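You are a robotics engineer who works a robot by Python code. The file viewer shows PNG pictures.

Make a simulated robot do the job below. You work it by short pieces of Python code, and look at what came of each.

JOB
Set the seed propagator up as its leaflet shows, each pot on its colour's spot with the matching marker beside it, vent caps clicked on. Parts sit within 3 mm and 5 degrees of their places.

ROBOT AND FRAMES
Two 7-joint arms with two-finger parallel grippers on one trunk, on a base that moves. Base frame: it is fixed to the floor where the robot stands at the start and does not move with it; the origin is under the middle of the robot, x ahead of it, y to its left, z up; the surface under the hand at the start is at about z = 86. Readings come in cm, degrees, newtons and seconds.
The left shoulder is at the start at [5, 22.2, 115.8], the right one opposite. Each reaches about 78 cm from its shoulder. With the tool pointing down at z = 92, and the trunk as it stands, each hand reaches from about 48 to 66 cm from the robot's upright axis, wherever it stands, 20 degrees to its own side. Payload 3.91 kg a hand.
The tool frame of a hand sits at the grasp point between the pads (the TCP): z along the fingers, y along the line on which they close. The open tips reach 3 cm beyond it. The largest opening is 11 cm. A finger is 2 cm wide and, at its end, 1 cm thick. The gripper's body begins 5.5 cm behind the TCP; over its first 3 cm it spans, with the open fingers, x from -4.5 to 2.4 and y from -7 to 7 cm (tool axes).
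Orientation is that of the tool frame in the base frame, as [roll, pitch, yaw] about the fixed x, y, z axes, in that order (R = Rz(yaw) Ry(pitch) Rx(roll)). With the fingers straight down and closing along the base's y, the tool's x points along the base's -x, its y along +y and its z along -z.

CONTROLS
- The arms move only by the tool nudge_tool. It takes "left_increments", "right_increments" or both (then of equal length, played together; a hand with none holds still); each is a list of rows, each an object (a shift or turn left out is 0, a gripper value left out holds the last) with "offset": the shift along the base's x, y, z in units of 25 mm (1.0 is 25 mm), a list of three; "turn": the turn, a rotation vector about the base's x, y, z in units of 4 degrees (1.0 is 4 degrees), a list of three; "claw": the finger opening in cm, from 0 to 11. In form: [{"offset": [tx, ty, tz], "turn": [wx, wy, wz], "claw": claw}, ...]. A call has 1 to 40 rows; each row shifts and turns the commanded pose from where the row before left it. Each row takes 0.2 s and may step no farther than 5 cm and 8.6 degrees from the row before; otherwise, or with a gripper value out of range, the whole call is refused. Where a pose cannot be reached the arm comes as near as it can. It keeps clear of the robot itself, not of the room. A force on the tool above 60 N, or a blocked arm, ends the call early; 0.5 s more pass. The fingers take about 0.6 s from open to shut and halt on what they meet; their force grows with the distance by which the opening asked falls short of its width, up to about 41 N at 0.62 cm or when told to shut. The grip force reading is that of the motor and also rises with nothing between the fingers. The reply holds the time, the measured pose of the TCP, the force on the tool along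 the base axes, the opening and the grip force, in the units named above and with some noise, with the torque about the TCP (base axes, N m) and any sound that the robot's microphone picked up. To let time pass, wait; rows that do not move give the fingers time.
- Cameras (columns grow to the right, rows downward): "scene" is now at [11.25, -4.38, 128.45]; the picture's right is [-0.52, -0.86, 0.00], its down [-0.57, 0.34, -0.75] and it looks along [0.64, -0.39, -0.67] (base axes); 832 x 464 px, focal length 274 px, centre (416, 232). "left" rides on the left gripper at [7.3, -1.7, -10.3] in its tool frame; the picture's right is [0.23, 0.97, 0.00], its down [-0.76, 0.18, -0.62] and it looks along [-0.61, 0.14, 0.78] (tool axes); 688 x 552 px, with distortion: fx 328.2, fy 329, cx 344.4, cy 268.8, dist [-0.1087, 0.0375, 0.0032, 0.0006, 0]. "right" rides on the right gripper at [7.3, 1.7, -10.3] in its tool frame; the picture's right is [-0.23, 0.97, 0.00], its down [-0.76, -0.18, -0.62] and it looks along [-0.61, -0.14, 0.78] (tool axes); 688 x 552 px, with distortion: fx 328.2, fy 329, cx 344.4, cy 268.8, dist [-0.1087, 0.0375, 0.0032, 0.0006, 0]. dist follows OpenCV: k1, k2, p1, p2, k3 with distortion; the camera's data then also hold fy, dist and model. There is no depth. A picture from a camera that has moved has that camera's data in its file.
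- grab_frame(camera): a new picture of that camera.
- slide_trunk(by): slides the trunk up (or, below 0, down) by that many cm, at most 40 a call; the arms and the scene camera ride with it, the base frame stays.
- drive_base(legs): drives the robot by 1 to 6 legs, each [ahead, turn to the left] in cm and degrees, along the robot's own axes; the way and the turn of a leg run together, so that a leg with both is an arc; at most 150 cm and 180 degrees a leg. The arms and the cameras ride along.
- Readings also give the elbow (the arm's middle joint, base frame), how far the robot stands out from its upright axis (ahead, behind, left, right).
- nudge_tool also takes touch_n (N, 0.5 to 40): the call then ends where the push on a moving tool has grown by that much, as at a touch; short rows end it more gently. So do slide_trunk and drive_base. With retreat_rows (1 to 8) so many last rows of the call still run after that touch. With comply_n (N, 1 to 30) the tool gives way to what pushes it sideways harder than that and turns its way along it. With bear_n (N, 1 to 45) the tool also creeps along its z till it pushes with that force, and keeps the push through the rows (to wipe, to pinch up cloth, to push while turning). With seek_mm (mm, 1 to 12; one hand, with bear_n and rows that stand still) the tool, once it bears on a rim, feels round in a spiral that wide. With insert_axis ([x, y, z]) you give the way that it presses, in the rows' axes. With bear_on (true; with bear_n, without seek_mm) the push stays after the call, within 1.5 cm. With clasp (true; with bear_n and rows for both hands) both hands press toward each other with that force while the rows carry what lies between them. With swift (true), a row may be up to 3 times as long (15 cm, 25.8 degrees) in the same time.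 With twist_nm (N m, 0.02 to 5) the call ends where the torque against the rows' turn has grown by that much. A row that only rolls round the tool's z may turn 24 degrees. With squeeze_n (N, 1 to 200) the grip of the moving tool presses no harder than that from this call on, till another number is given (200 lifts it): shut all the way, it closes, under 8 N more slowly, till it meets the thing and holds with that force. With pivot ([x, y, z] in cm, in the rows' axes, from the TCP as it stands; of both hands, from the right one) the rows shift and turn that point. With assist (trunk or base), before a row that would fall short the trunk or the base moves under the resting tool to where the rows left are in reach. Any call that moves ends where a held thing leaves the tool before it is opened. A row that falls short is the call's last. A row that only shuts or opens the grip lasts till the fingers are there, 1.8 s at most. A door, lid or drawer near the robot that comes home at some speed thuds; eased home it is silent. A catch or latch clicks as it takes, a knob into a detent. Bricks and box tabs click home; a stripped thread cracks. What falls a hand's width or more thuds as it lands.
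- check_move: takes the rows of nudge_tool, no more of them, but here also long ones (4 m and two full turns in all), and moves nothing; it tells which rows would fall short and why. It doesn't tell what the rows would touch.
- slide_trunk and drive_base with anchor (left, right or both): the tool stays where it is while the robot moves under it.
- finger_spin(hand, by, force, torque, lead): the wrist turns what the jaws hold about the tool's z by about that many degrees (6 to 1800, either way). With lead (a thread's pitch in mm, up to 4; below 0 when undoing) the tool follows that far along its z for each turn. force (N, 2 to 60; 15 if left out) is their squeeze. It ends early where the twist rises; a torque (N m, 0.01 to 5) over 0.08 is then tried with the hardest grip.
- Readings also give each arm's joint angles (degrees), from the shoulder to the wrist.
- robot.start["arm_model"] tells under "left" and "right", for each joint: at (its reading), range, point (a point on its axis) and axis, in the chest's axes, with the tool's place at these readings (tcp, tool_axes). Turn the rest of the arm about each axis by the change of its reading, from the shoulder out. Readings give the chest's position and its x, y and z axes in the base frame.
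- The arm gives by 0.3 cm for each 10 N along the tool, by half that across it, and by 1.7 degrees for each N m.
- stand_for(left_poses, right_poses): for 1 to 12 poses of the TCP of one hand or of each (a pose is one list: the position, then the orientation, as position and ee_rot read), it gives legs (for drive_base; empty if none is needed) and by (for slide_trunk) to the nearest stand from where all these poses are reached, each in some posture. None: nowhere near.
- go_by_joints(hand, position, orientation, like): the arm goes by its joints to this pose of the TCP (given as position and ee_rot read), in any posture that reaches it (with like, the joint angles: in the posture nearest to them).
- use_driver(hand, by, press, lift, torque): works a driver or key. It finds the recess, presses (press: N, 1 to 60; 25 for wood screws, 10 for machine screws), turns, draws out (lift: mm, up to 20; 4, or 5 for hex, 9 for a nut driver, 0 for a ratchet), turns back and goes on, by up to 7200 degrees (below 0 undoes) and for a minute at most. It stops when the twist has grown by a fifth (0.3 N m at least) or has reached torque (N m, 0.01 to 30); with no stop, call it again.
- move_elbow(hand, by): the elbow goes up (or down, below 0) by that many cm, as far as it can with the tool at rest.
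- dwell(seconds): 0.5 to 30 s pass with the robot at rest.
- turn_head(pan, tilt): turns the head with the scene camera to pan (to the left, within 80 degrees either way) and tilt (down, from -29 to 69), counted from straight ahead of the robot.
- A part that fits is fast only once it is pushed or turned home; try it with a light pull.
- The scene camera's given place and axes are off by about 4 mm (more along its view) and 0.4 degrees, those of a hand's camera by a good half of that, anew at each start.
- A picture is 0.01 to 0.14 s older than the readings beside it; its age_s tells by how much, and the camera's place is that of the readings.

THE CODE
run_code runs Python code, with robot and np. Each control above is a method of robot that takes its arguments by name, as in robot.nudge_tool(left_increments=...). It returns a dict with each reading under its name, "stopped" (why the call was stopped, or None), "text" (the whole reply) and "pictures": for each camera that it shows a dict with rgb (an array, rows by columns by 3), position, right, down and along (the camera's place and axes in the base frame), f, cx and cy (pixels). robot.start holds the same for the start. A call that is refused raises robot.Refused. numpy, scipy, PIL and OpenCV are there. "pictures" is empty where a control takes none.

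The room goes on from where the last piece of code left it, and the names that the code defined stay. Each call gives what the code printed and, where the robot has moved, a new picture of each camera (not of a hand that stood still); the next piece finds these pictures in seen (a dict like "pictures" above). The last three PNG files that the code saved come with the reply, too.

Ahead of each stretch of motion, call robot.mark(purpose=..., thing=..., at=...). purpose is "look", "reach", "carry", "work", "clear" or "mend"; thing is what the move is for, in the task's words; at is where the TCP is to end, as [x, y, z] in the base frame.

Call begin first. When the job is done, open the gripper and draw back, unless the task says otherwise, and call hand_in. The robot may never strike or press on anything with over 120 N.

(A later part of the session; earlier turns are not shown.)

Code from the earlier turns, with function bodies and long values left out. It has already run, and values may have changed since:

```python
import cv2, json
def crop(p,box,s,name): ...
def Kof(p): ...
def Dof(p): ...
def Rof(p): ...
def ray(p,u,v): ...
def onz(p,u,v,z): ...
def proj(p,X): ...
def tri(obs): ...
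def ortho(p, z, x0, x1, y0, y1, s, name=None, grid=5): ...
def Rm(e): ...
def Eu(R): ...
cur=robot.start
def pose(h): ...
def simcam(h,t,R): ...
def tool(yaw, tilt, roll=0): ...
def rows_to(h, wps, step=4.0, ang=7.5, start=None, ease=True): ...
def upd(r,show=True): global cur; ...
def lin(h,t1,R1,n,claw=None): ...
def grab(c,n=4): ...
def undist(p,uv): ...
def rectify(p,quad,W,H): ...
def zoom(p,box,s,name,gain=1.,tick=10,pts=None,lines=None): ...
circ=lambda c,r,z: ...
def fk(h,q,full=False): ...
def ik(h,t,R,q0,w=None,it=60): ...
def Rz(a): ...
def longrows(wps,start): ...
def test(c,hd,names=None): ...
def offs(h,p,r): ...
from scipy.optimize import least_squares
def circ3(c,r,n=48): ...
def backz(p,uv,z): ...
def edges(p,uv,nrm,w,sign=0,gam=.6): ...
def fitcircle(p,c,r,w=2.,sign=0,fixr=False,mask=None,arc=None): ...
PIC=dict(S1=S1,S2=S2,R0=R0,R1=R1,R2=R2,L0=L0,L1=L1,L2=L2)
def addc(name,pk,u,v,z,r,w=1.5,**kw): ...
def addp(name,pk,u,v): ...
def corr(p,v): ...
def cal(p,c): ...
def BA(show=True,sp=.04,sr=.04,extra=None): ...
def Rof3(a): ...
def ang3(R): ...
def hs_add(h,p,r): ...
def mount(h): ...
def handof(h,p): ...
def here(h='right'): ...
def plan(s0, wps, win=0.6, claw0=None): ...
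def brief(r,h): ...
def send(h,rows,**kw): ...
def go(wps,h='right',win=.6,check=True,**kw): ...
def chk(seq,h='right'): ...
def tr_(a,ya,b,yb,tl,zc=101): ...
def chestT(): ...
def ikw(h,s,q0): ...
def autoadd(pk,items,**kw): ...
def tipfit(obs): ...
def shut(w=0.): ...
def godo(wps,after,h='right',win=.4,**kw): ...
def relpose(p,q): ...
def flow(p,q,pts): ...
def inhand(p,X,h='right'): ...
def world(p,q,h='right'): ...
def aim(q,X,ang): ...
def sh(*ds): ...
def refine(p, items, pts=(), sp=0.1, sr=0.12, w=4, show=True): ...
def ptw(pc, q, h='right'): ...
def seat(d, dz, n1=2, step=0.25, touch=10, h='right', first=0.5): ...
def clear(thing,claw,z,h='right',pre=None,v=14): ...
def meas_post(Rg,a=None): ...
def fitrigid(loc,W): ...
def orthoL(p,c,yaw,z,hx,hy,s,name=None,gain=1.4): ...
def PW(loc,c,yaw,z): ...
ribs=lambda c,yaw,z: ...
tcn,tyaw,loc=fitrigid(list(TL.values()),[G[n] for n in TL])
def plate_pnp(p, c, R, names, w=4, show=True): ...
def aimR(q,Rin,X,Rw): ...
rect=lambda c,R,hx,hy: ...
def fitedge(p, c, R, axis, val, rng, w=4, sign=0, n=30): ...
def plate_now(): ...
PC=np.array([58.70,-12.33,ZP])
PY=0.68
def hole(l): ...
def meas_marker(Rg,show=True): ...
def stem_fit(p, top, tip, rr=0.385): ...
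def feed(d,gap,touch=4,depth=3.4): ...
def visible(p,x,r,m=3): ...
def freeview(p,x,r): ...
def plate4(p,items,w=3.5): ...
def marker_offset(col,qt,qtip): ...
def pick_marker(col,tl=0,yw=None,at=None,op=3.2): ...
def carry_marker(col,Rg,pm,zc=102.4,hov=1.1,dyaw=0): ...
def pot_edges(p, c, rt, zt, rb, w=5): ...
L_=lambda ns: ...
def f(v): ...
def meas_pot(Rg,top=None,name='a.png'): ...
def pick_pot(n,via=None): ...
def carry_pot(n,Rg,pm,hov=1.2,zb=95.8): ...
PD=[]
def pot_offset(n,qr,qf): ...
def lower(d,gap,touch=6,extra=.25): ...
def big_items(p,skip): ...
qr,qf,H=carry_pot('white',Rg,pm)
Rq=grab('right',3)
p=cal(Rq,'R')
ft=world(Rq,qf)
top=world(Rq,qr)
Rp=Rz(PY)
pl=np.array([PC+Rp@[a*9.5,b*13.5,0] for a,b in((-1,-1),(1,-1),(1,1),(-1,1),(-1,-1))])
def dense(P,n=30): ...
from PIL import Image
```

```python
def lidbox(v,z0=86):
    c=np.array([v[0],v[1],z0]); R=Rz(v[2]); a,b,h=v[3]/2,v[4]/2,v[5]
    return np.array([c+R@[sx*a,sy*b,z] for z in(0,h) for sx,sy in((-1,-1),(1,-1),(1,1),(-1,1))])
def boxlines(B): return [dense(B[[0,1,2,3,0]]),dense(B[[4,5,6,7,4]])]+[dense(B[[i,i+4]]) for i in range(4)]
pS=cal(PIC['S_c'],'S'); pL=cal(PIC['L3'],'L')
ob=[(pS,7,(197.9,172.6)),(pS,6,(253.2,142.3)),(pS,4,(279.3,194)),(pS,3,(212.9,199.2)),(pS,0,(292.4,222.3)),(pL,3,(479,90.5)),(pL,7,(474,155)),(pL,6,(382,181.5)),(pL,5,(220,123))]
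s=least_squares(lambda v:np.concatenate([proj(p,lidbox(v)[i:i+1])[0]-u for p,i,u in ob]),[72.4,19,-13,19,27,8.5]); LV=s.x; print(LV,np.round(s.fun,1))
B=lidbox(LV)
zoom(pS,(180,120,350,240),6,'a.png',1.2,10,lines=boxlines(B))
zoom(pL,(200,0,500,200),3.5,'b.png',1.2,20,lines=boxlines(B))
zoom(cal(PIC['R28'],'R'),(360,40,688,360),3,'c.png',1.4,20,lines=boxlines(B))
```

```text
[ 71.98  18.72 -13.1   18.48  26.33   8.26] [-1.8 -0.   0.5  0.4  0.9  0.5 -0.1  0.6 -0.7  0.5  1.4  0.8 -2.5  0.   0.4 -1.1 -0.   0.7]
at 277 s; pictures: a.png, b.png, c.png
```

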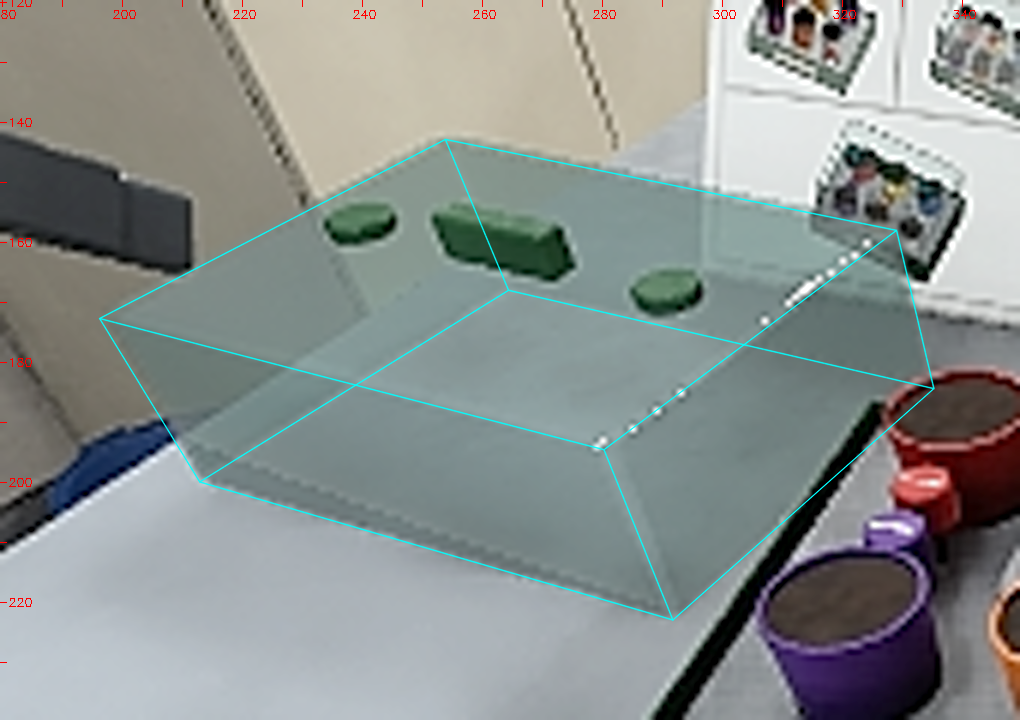

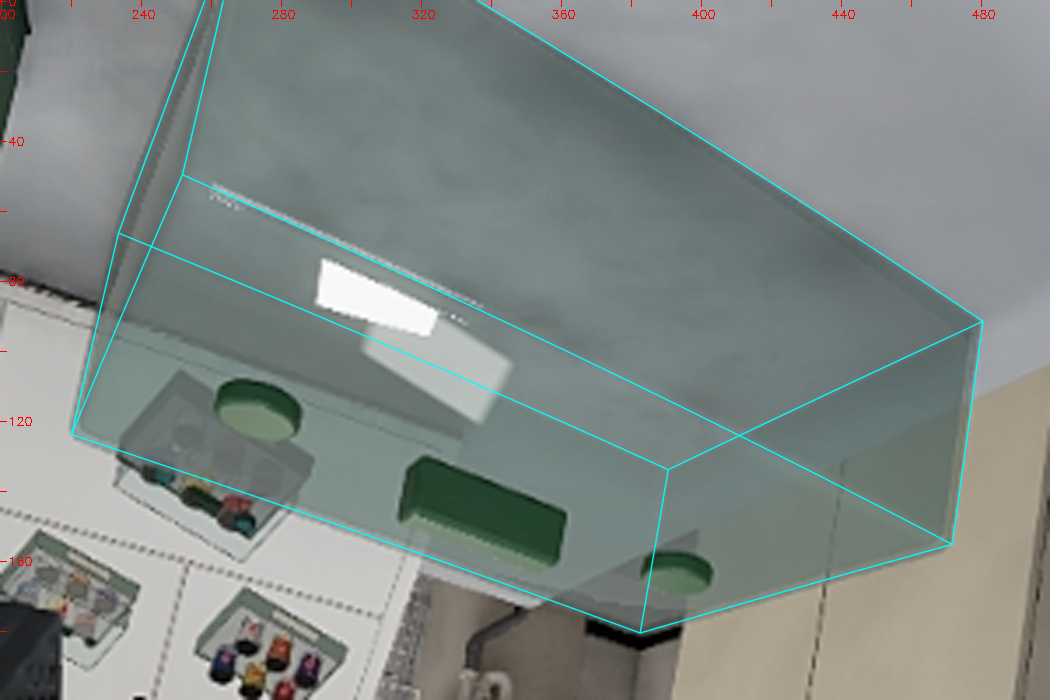

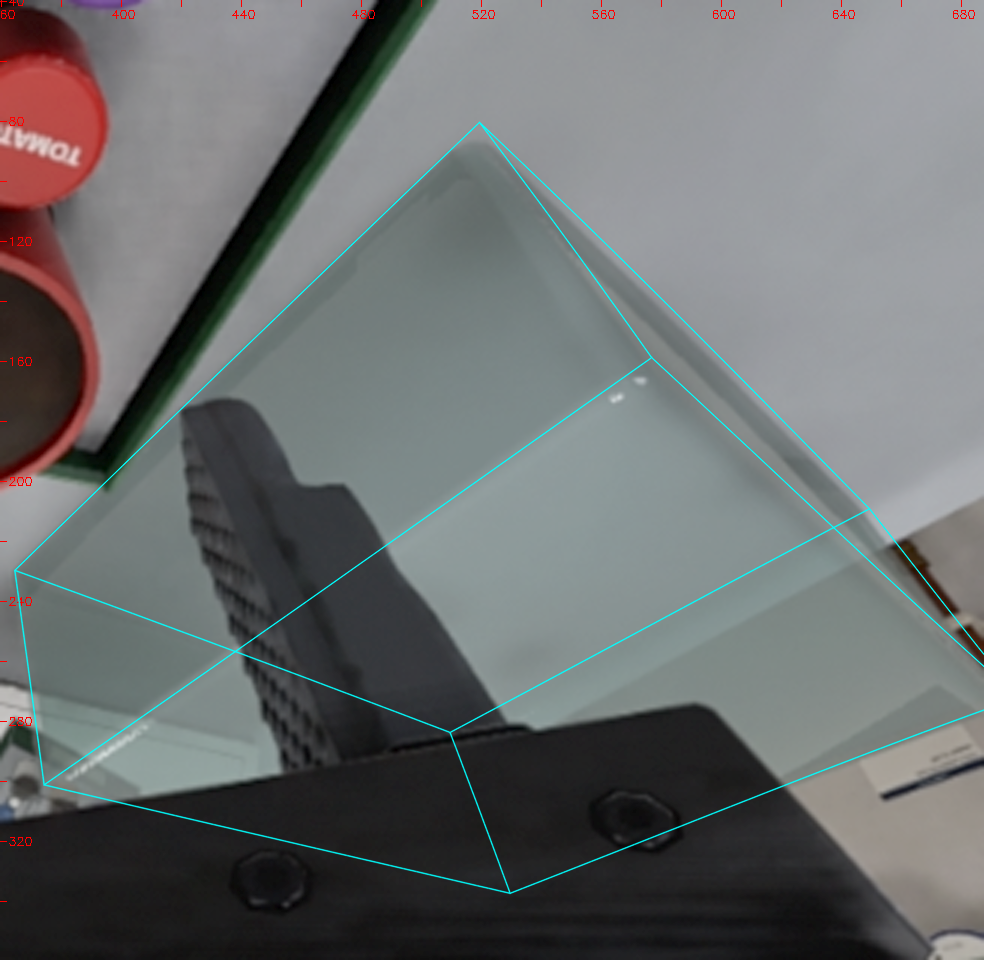

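```python
EDG=[(0,1),(1,2),(2,3),(3,0),(4,5),(5,6),(6,7),(7,4),(0,4),(1,5),(2,6),(3,7)]
FAC={'b':(0,1,2,3),'t':(4,5,6,7),'r':(0,1,5,4),'f':(1,2,6,5),'l':(2,3,7,6),'n':(3,0,4,7)}
def silh(B,cam):
    c=B.mean(0); vis={k:np.dot(B[list(f)].mean(0)-c,cam-B[list(f)].mean(0))>0 for k,f in FAC.items()}
    return [e for e in EDG if sum(vis[k] for k,f in FAC.items() if e[0] in f and e[1] in f)==1]
def silobs(p,B,w=3,n=24,mask=None,sign=0,es=None,t0=.08):
    out=[]; cc=proj(p,B.mean(0)[None])[0]
    for e in (es or silh(B,p['position'])):
        T=np.linspace(t0,1-t0,n); X=B[e[0]]+T[:,None]*(B[e[1]]-B[e[0]])
        if ((X-p['position'])@p['along']).min()<3: continue
        uv=proj(p,X); t=np.gradient(uv,axis=0); nr=np.c_[t[:,1],-t[:,0]]; nr/=np.linalg.norm(nr,axis=1)[:,None]; nr*=np.sign(((uv-cc)*nr).sum(1))[:,None]
        E,g=edges(p,uv,nr,w,sign); ok=g>.025
        if mask is not None: ok&=mask(E)
        if ok.sum()>3: out.append((p,e,T[ok],E[ok],nr[ok]))
    return out
def silres(o,B):
    p,e,T,E,nr=o; return ((proj(p,B[e[0]]+T[:,None]*(B[e[1]]-B[e[0]]))-E)*nr).sum(1)
def dark(p,th=70):
    m=cv2.dilate((p['rgb'].max(2)<th).astype(np.uint8),np.ones((9,9)))
    return lambda E:m[np.clip(E[:,1].astype(int),0,m.shape[0]-1),np.clip(E[:,0].astype(int),0,m.shape[1]-1)]==0
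views=[('S_c','S'),('S_a','S'),('L3','L'),('L1','L'),('R28','R'),('R26','R'),('R29','R'),('R31','R'),('R25','R'),('R33','R'),('R22','R'),('R35','R')]
v=LV.copy()
for w in (4,2.5,2):
    O=[]
    for k,c in views:
        p=cal(PIC[k],c); dk=dark(p); mk=(lambda E,dk=dk:dk(E)&(E[:,1]<(270 if c=='R' else 600)))
        O+=[(k,o) for o in silobs(p,lidbox(v),w,mask=mk,sign=1)]
    s=least_squares(lambda v:np.concatenate([silres(o,lidbox(v)) for k,o in O]),v,loss='cauchy',f_scale=.6); v=s.x; print(v)
for k,o in O: r_=silres(o,lidbox(v)); print(k,o[1],len(r_),np.round(np.median(r_),2),np.round(np.std(r_),2))
LV=v
zoom(pS,(240,145,300,180),14,'a.png',1.2,5)
zoom(pL,(250,95,410,180),6,'b.png',1.5,10)
```

```text
[ 72.07  18.68 -13.21  18.4   26.48   8.46]
[ 72.13  18.67 -13.21  18.53  26.47   8.46]
[ 72.15  18.67 -13.21  18.56  26.47   8.44]
S_c (3, 0) 24 -0.09 0.22
S_c (5, 6) 20 0.1 0.3
S_c (6, 7) 8 -0.11 0.06
S_c (3, 7) 12 0.29 0.25
S_a (3, 0) 24 -0.15 0.21
S_a (5, 6) 20 0.21 0.36
S_a (6, 7) 11 -0.15 0.27
S_a (3, 7) 11 0.09 0.29
L3 (0, 1) 18 -0.97 0.12
L3 (3, 0) 19 -0.75 0.06
L3 (5, 6) 12 0.35 0.55
L3 (6, 7) 19 0.12 0.17
L3 (1, 5) 15 -0.5 0.08
L3 (3, 7) 24 -0.09 0.13
L1 (4, 5) 11 1.05 0.23
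L1 (5, 6) 15 -0.39 0.18
R28 (0, 1) 17 0.39 0.16
R28 (3, 0) 24 0.61 0.18
R28 (1, 5) 6 1.5 0.54
R26 (0, 1) 12 -0.84 0.07
R26 (3, 0) 24 0.13 0.19
R29 (3, 0) 21 -1.18 0.25
R25 (0, 1) 22 0.94 0.29
R25 (3, 0) 10 -0.16 0.08
R25 (1, 5) 4 0.94 0.17
R33 (3, 0) 5 -0.71 0.1
R22 (0, 1) 14 -0.49 0.08
R22 (3, 0) 4 -0.07 0.11
R35 (0, 1) 12 -0.04 0.07
R35 (3, 0) 5 1.12 0.08
at 277 s; pictures: a.png, b.png
```

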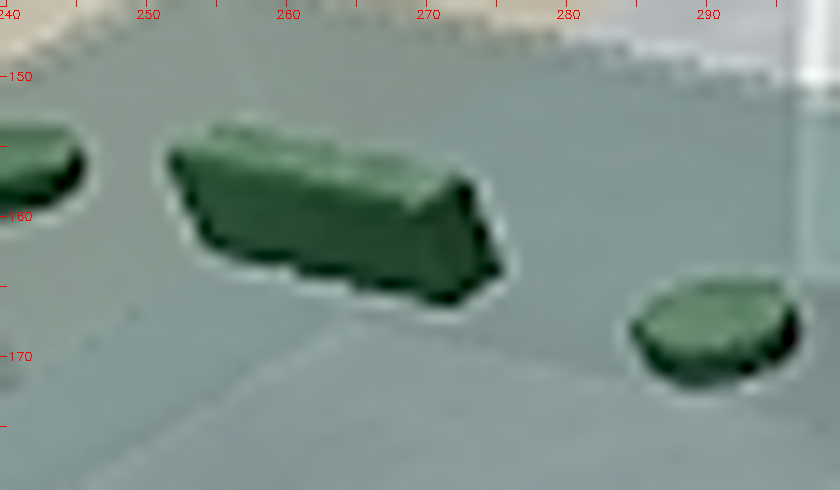

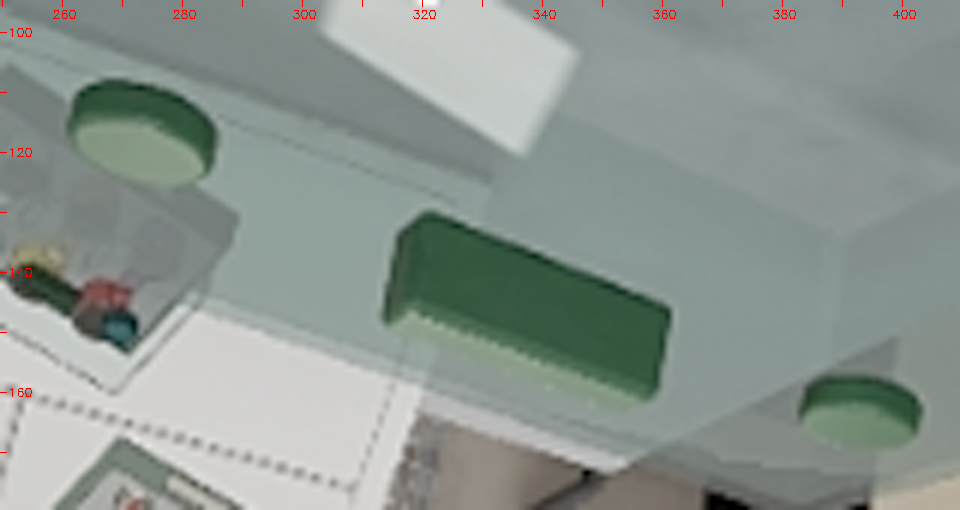

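```python
def hbox(v): return lidbox([v[0],v[1],v[2],v[3],v[4],v[5]],v[6])
hv=np.array([72.15,18.67,-13.2,1.6,7,2.2,94.4])
for w in (3,2,1.5):
    O=[]
    for k,c in [('S_c','S'),('S_a','S'),('L3','L'),('L2','L')]:
        p=cal(PIC[k],c); O+=[(k,o) for o in silobs(p,hbox(hv),w,n=10,sign=1,t0=.2)]
    s=least_squares(lambda v:np.concatenate([silres(o,hbox(v)) for k,o in O]+[[(v[2]+13.2)*3,(v[6]-94.44)*5]]),hv,loss='cauchy',f_scale=.6); hv=s.x; print(hv)
def lidpt(l,v=None):
    v=LV if v is None else v
    return np.array([v[0],v[1],86])+Rz(v[2])@np.array(l,float)
nl=[circ3(lidpt([0,s_*8.5,z]),1.5) for s_ in(-1,1) for z in (8.44,9.24)]
zoom(pS,(230,145,300,180),14,'a.png',1.2,5,lines=boxlines(hbox(hv))+nl)
zoom(pL,(250,95,410,180),6,'b.png',1.5,10,lines=boxlines(hbox(hv))+nl)
zoom(cal(PIC['L1'],'L'),(344,0,688,276),3,'c.png',1.3,20,lines=boxlines(hbox(hv))+nl+boxlines(lidbox(LV)))
```

```text
[ 72.56  19.07 -13.19   1.47   5.68   1.96  94.38]
[ 72.36  18.91 -13.21   1.37   5.79   1.94  94.45]
[ 72.33  18.88 -13.21   1.41   5.78   1.96  94.48]
at 277 s; pictures: a.png, b.png, c.png
```

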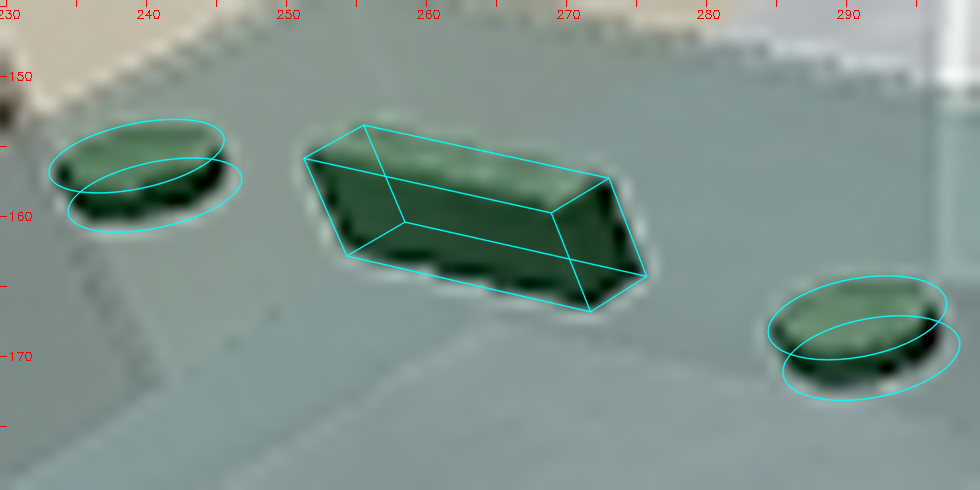

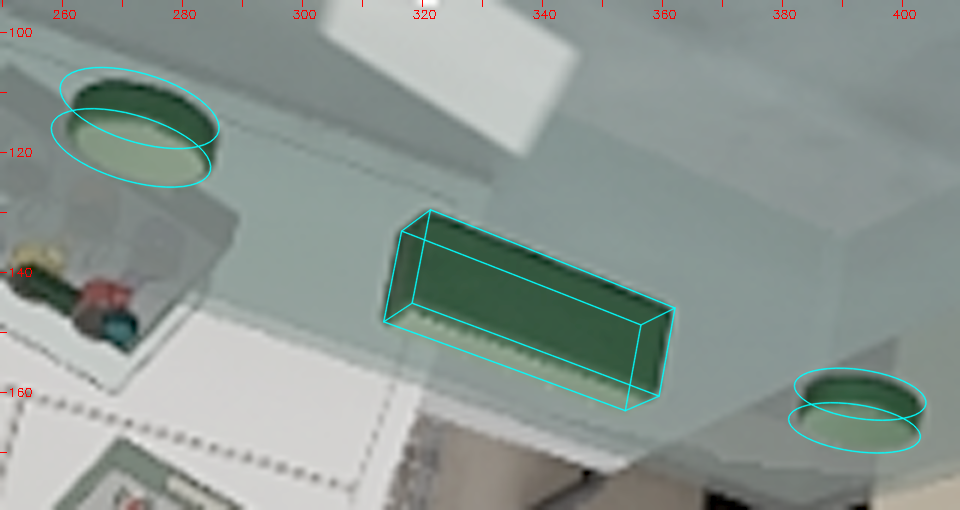

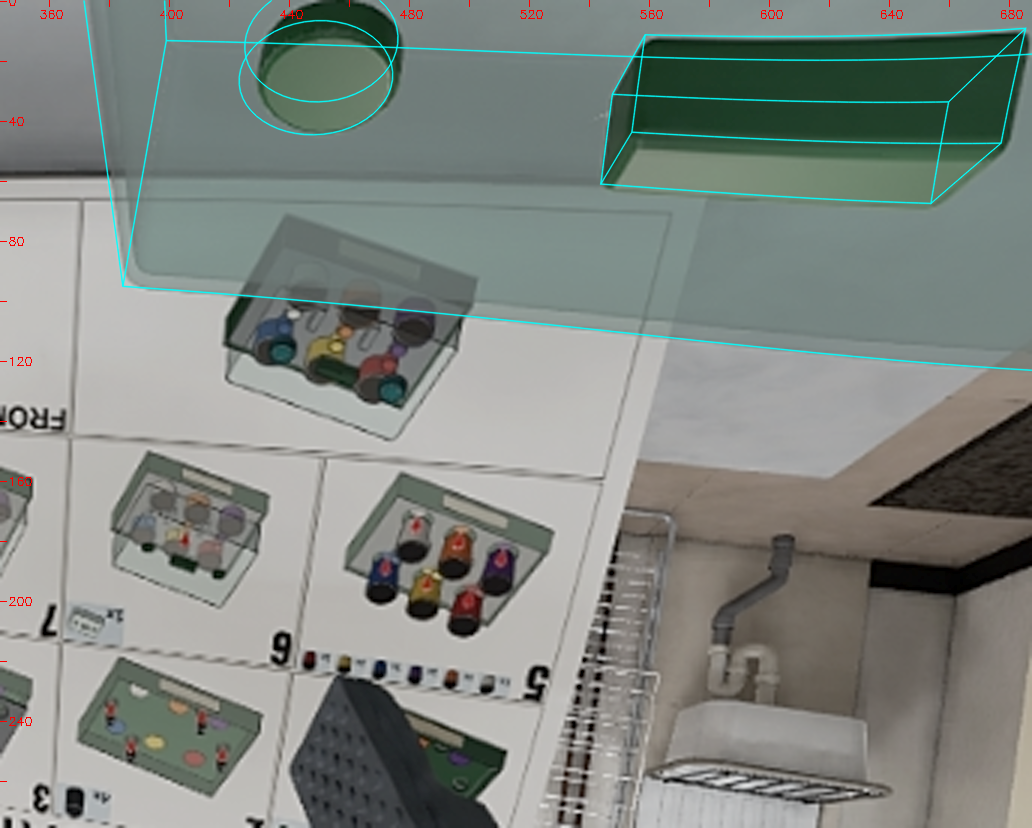

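```python
def iks(h,base,seq,q0,zc=116.1,n=6,show=True):
    c=np.array([base[0],base[1],zc]); A=Rz(base[2]); q=np.array(q0,float); out=[]
    tc,Rc=fk(h,q); s=np.r_[A@tc+c,ang3(A@Rc)]
    for w in seq:
        w=np.array(list(w)+[0]*(6-len(w)),float); worst=0
        for u in np.linspace(0,1,n+1)[1:]:
            x=s+(w-s)*u; q,e=ik(h,A.T@(x[:3]-c),A.T@Rof3(x[3:]),q); worst=max(worst,e)
        s=w; P=fk(h,q,True)[2]
        if show: print('  ',np.round(w[:5],1),'q',np.round(q),'err %.2f/%.2f'%(e,worst),'elb',np.round(A@P[3]+c,0))
    return q
q0=cur['right_joint angles']; b0=np.array([2.6,-33.35])
for hd,dist in ((82,20),(82,24),(95,20)):
    b=b0+dist*np.array([np.cos(np.radians(hd)),np.sin(np.radians(hd))]); base=(*b,hd)
    tc,Rc=fk('right',q0); print('stand',np.round(base,1),'hand rides to',np.round(Rz(hd)@tc+[*b,116.1],1),ang3(Rz(hd)@Rc))
    q=iks('right',base,[(72.2,18.7,104,-103,0),(72.2,18.7,97.7,-103,0),(72.2,18.7,108,-103,0),(58.6,-12.4,108,-89,0),(58.6,-12.4,102.3,-89,0)],q0)
    for back in (32,36):
        b2=b-back*np.array([np.cos(np.radians(hd)),np.sin(np.radians(hd))]); print(' back',back,np.round(b2,1))
        iks('right',(*b2,hd),[(56.8,-79.4,89.8,-60,0),(58.6,-3.9,102.3,-20,0),(67.15,-82.7,89.8,-60,0),(58.8,-20.8,102.3,-20,0)],q)
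print(robot.stand_for(right_poses=[[72.2,18.7,97.7,*Eu(Rof3([-103,0,0]))],[58.6,-12.4,102.3,*Eu(Rof3([-89,0,0]))]])['text'])
```

```text
stand [  5.4 -13.5  82. ] hand rides to [ 34.4  29.6 101. ] [42.02 -0.28  0.22]
   [  72.2   18.7  104.  -103.     0. ] q [  88.   73.  -70.   54. -101.  104.  -15.] err 0.01/0.01 elb [ 57.  -5. 116.]
   [  72.2   18.7   97.7 -103.     0. ] q [ 78.  74. -72.  56. -97.  94. -14.] err 0.00/0.00 elb [ 57.  -6. 115.]
   [  72.2   18.7  108.  -103.     0. ] q [  94.   70.  -69.   51. -105.  110.  -17.] err 0.01/0.01 elb [ 57.  -4. 118.]
   [ 58.6 -12.4 108.  -89.    0. ] q [ 92. 139. -67. 121. -79. 112. -26.] err 0.00/0.01 elb [ 46. -36. 116.]
   [ 58.6 -12.4 102.3 -89.    0. ] q [ 95. 143. -80. 124. -86. 104. -27.] err 0.00/0.00 elb [ 44. -37. 114.]
 back 32 [  0.9 -45.2]
   [ 56.8 -79.4  89.8 -60.    0. ] q [  57.  143. -143.   73.  -19.   46. -156.] err 0.00/6.80 elb [ 39. -66. 128.]
   [ 58.6  -3.9 102.3 -20.    0. ] q [ -48.  144.   -4.   59.  -22.   68. -101.] err 0.00/0.01 elb [ 44. -27. 131.]
   [ 67.2 -82.7  89.8 -60.    0. ] q [  97.  127. -144.    8.  -42.   79. -159.] err 0.30/0.30 elb [ 46. -63. 112.]
   [ 58.8 -20.8 102.3 -20.    0. ] q [ -6. 133. -31.  96. -42.  58. -96.] err 0.00/0.01 elb [ 46. -43. 135.]
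 back 36 [  0.4 -49.2]
   [ 56.8 -79.4  89.8 -60.    0. ] q [  47.  138. -142.   81.   -8.   40. -159.] err 0.00/6.06 elb [ 41. -67. 130.]
   [ 58.6  -3.9 102.3 -20.    0. ] q [ -61.  144.    8.   40.  -24.   77. -101.] err 0.00/0.01 elb [ 43. -28. 126.]
   [ 67.2 -82.7  89.8 -60.    0. ] q [  77.  130. -142.   36.  -30.   67. -150.] err 0.01/0.01 elb [ 44. -68. 119.]
   [ 58.8 -20.8 102.3 -20.    0. ] q [ -18.  136.  -24.   88.  -34.   58. -100.] err 0.00/0.01 elb [ 45. -42. 135.]
stand [ 5.9 -9.6 82. ] hand rides to [ 34.9  33.5 101. ] [42.02 -0.28  0.22]
   [  72.2   18.7  104.  -103.     0. ] q [ 85.  82. -69.  66. -97. 104. -12.] err 0.00/0.00 elb [ 58.  -6. 116.]
   [  72.2   18.7   97.7 -103.     0. ] q [ 77.  84. -73.  67. -93.  93. -12.] err 0.00/0.00 elb [ 58.  -7. 115.]
   [  72.2   18.7  108.  -103.     0. ] q [  90.   79.  -66.   63. -102.  111.  -14.] err 0.00/0.00 elb [ 58.  -5. 117.]
   [ 58.6 -12.4 108.  -89.    0. ] q [ 86. 135. -68. 115. -78. 112. -27.] err 5.18/5.18 elb [ 48. -30. 118.]
   [ 58.6 -12.4 102.3 -89.    0. ] q [ 95. 135. -80. 117. -86. 112. -27.] err 5.29/5.29 elb [ 48. -30. 115.]
 back 32 [  1.5 -41.3]
   [ 56.8 -79.4  89.8 -60.    0. ] q [  65.  143. -144.   59.  -28.   57. -154.] err 1.93/4.70 elb [ 40. -63. 124.]
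   [ 58.6  -3.9 102.3 -20.    0. ] q [-37. 130.   6.  72. -46.  69. -88.] err 0.00/0.01 elb [ 49. -29. 130.]
   [ 67.2 -82.7  89.8 -60.    0. ] q [  92.  133. -135.   17.  -48.   73. -159.] err 2.12/2.12 elb [ 44. -62. 114.]
   [ 58.8 -20.8 102.3 -20.    0. ] q [  5. 133. -39. 103. -48.  58. -95.] err 0.00/0.01 elb [ 47. -43. 135.]
 back 36 [  0.9 -45.2]
   [ 56.8 -79.4  89.8 -60.    0. ] q [  57.  143. -143.   73.  -19.   46. -156.] err 0.00/7.83 elb [ 39. -66. 128.]
   [ 58.6  -3.9 102.3 -20.    0. ] q [ -48.  144.   -5.   59.  -21.   67. -101.] err 0.00/0.01 elb [ 44. -27. 131.]
   [ 67.2 -82.7  89.8 -60.    0. ] q [  97.  127. -144.    8.  -42.   79. -159.] err 0.30/0.30 elb [ 46. -63. 112.]
   [ 58.8 -20.8 102.3 -20.    0. ] q [ -6. 133. -31.  96. -42.  58. -96.] err 0.00/0.01 elb [ 46. -43. 135.]
stand [  0.9 -13.4  95. ] hand rides to [ 19.4  35.1 101. ] [55.02 -0.28  0.22]
   [  72.2   18.7  104.  -103.     0. ] q [  84.   87.  -63.   42. -106.  104.  -29.] err 0.01/0.01 elb [ 52.  -1. 117.]
   [  72.2   18.7   97.7 -103.     0. ] q [ 73.  90. -72.  45. -91.  91. -27.] err 0.00/0.01 elb [ 52.  -2. 116.]
   [  72.2   18.7  108.  -103.     0. ] q [  93.   83.  -57.   38. -119.  111.  -33.] err 0.01/0.01 elb [ 51.   1. 117.]
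   [ 58.6 -12.4 108.  -89.    0. ] q [ 85. 144. -71.  96. -83. 111. -42.] err 4.91/4.91 elb [ 44. -28. 119.]
   [ 58.6 -12.4 102.3 -89.    0. ] q [ 94. 144. -80.  99. -91. 111. -41.] err 4.96/4.96 elb [ 44. -28. 115.]
 back 32 [  3.6 -45.3]
   [ 56.8 -79.4  89.8 -60.    0. ] q [  96.  144. -144.    9.  -48.   89. -161.] err 6.54/8.13 elb [ 46. -60. 112.]
   [ 58.6  -3.9 102.3 -20.    0. ] q [-17. 124. -16.  77. -47.  68. -86.] err 0.00/4.88 elb [ 50. -30. 131.]
   [ 67.2 -82.7  89.8 -60.    0. ] q [  92.  143. -144.   13.  -43.   75. -158.] err 6.24/6.24 elb [ 46. -59. 114.]
   [ 58.8 -20.8 102.3 -20.    0. ] q [ 32. 133. -60. 107. -59.  65. -88.] err 0.01/2.76 elb [ 49. -46. 133.]
 back 36 [  4.  -49.3]
   [ 56.8 -79.4  89.8 -60.    0. ] q [  52.  144. -144.   80.  -38.   48. -129.] err 9.23/9.23 elb [ 46. -60. 129.]
   [ 58.6  -3.9 102.3 -20.    0. ] q [-33. 134. -16.  68. -28.  65. -95.] err 0.00/1.35 elb [ 46. -28. 132.]
   [ 67.2 -82.7  89.8 -60.    0. ] q [  92.  144. -144.   15.  -38.   77. -159.] err 0.21/0.21 elb [ 46. -64. 114.]
   [ 58.8 -20.8 102.3 -20.    0. ] q [  6. 139. -52. 102. -38.  53. -98.] err 0.01/0.90 elb [ 47. -41. 137.]
legs: [[0.0, 38.7], [48.02, 0.0], [0.0, -38.7]]
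by: 0.0
at 277 s; pictures: scene
```

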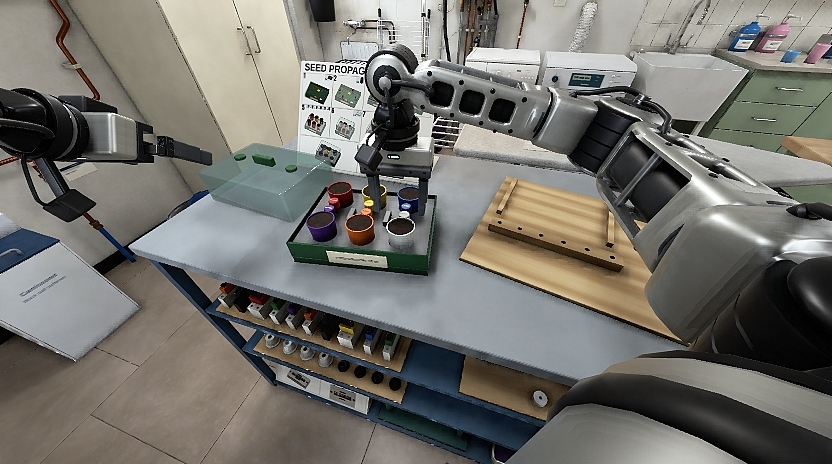

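```python
zoom(pS,(0,100,300,464),3,'a.png',1.2,20)
print('skirting',backz(pS,np.array([[105,272.],[130,255],[160,228]]),0))
print('floor board',backz(pS,np.array([[75,362.],[140,308],[0,335]]),0))
print('bench leg/corner',backz(pS,np.array([[130,248.],[200,193]]),86))
print('wall base in L3',backz(pL,np.array([[640,78.],[685,60]]),0))
# orthographic floor view
p=pS; xs=np.arange(-60,160,.25); ys=np.arange(-80,170,.25); X,Y=np.meshgrid(xs,ys); P3=np.c_[X.ravel(),Y.ravel(),0*X.ravel()]
uv=proj(p,P3); ok=((P3-p['position'])@p['along'])>5; uv[~ok]=-5
im=cv2.remap(p['rgb'],uv[:,0].reshape(X.shape).astype(np.float32),uv[:,1].reshape(X.shape).astype(np.float32),cv2.INTER_LINEAR)
for b in ((2.6,-33.3),(5.4,-13.5),(1.9,-38)): cv2.circle(im,(int((b[0]+60)*4),int((b[1]+80)*4)),int(29.3*4),(0,255,255),1)
cv2.line(im,*[tuple(int(v) for v in ((40*np.array([.9876,-.157])+t*np.array([.157,.9876])+[60,80])*4)) for t in(-80,60)],(255,0,0),1)
Image.fromarray(im[::-1]).save('b.png')
```

```text
skirting [[ 92.15 173.35   0.  ]
 [106.67 171.15   0.  ]
 [132.88 173.93   0.  ]]
floor board [[ 43.91 134.67   0.  ]
 [ 73.31 130.12   0.  ]
 [ 49.67 185.79   0.  ]]
bench leg/corner [[46.86 39.17 86.  ]
 [68.42 39.42 86.  ]]
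wall base in L3 [[130.07 158.07   0.  ]
 [116.54 160.23   0.  ]]
at 277 s; pictures: a.png, b.png
```

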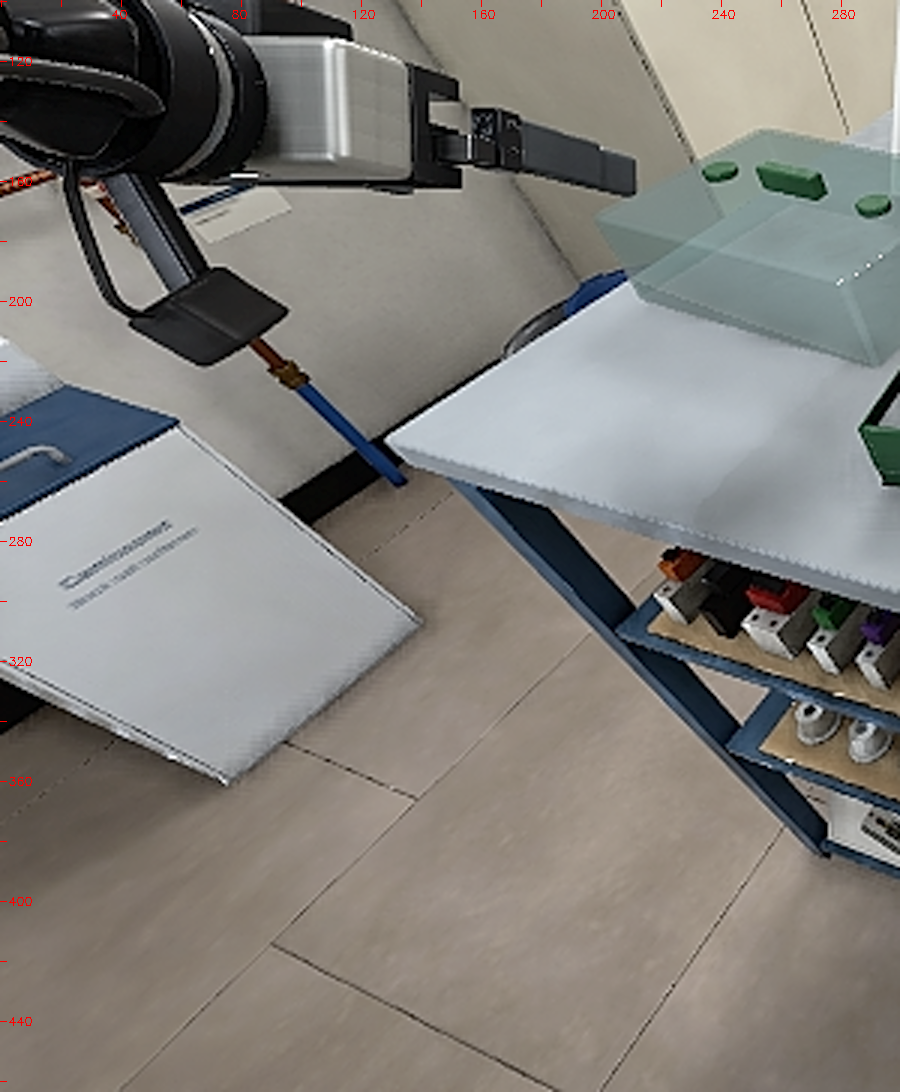

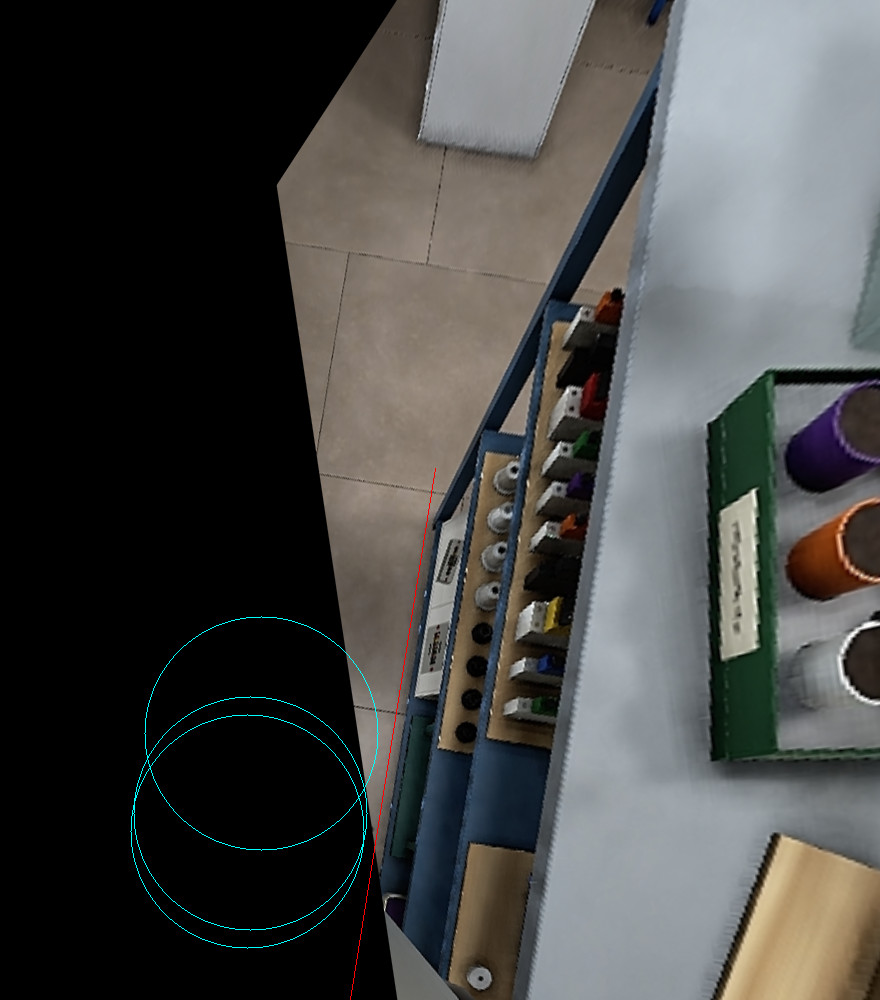

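```python
robot.mark(purpose='reach',thing='lid',at=[72.2,18.7,97.7])
r=upd(robot.drive_base(legs=[[0,42]],anchor='right'),False); print(r['stopped'],r['robot x, y, heading'],r['right_position'],r['right_joint angles'],r['stands out'])
assert r['stopped'] is None
PIC['R38']=grab('right',2)
```

```text
None [2.95, -33.17, 82.4] [52.99, -20.2, 101.27] [79.3, 123.1, -75.4, 126.5, -81.9, 90.7, -94.1] [69.8, 29.3, 43.3, 54.3]
at 283 s; pictures: scene, left
```

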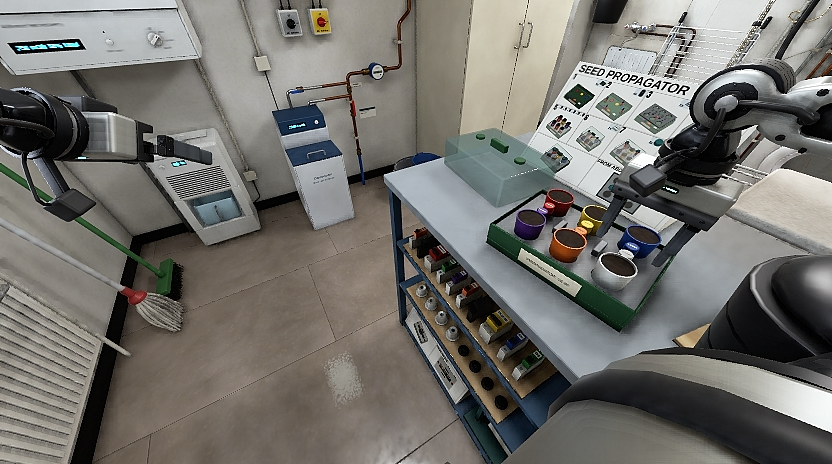

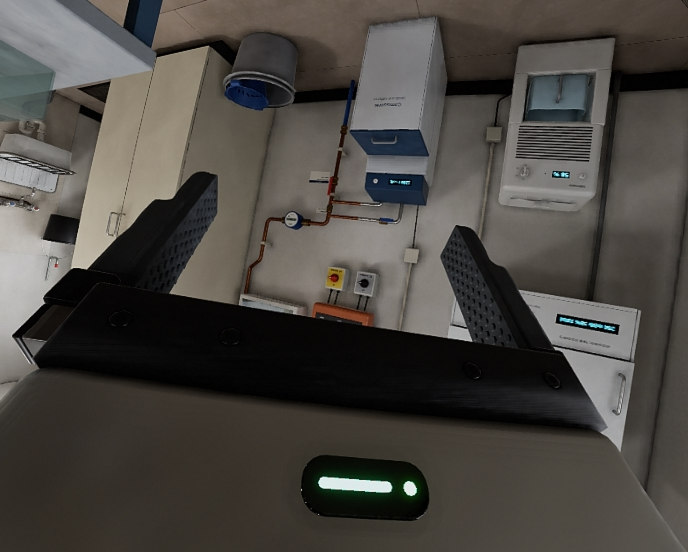

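```python
PIC['S_d']=grab('scene',3); p=cal(PIC['S_d'],'S')
W=backz(p,np.array([[92,460.],[118,340],[140,250]]),0); print(W, W[:,:2]@[.9876,-.157])
assert (W[:,:2]@[.9876,-.157]).max()<-52
r=upd(robot.drive_base(legs=[[20,0]]),False); print(r['stopped'],r['robot x, y, heading'],r['right_position'],r['right_joint angles'],r['stands out'])
PIC['R39']=grab('right',3); PIC['S_e']=grab('scene',3)
B=lidbox(LV); Rp=Rz(PY)
rim=np.array([np.r_[tcn[:2],91.4]+Rz(tyaw)@[a*10,b*14,0] for a,b in((-1,-1),(1,-1),(1,1),(-1,1),(-1,-1))])
zoom(cal(PIC['S_e'],'S'),(430,110,760,400),3,'a.png',1.2,20,lines=boxlines(B)+[dense(rim)])
zoom(cal(PIC['R39'],'R'),(0,0,688,360),1.6,'b.png',1.2,20,lines=boxlines(B)+[dense(rim)])
```

```text
[[-71.84  67.06   0.  ]
 [-64.04 119.72   0.  ]
 [-52.29 189.44   0.  ]] [-81.48 -82.04 -81.39]
None [5.34, -13.13, 82.6] [55.65, -0.08, 101.27] [79.3, 123.0, -75.4, 126.5, -81.9, 90.7, -94.1] [69.8, 29.3, 43.2, 54.3]
at 285 s; pictures: scene, right, left, a.png, b.png
```

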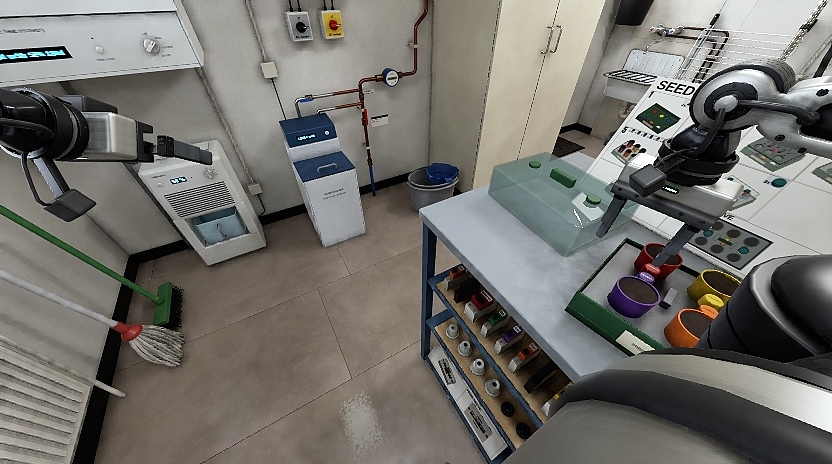

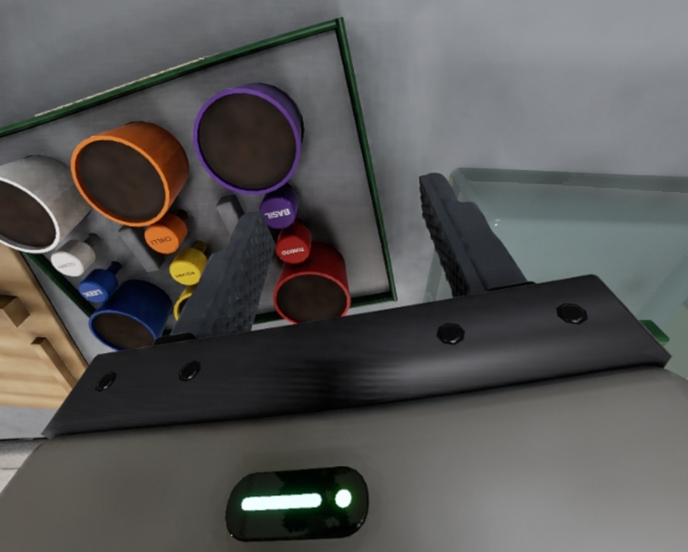

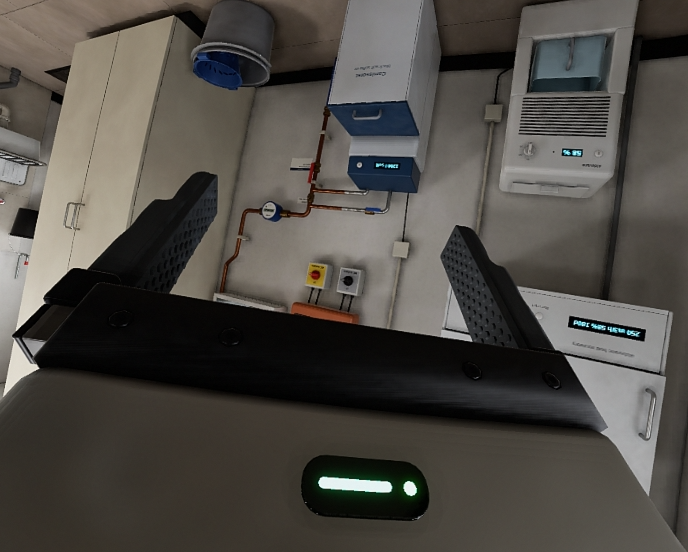

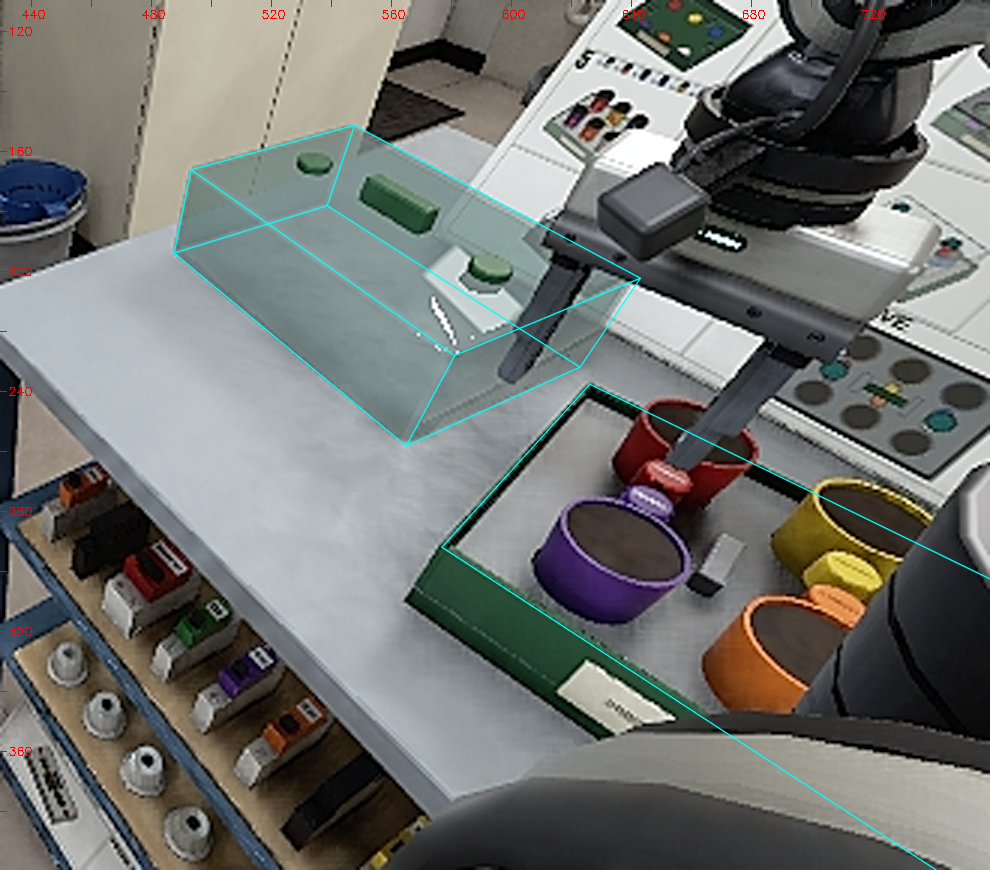

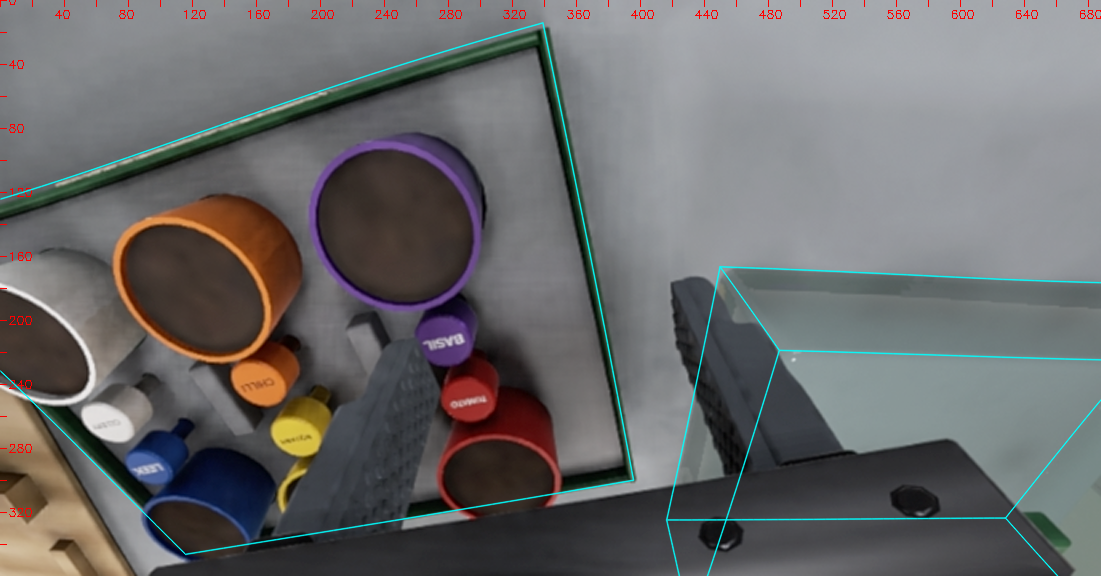

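```python
QT=np.array([-.11,0,2.97])
w=aim(QT,[72.22,18.75,97.6],(-103.2,0)); print(w)
r=go([((w[0],w[1],102,-103.2,0),14,5.0),(w,7,5.0)],win=.6,squeeze_n=200)
PIC['R40']=grab('right',3); PIC['S_f']=grab('scene',3); p=cal(PIC['R40'],'R')
nl=[circ3(lidpt([0,s_*8.5,z]),1.35) for s_ in(-1,1) for z in (8.44,9.24)]
zoom(p,(0,0,688,400),1.6,'a.png',1.2,20,lines=boxlines(lidbox(LV))+boxlines(hbox([*LV[:3],1.4,6,2,94.44]))+nl)
```

```text
(np.float64(72.24511859571217), np.float64(18.857093679316048), np.float64(100.57), -103.2, 0, 0)
t 289.1 stop None pos [72.13, 18.71, 100.72] F [1.1, 0.1, -0.3] T [-0.01, 0.0, -0.01] gap 5.06 0.1 q [75.3, 75.1, -62.2, 57.5, -100.5, 99.4, -14.0] elb [57.23, -5.55, 115.39] chest z 116.8 []
   at [  72.17   18.93  100.73 -102.96   -0.07   -0.13]
at 289 s; pictures: scene, right, a.png
```

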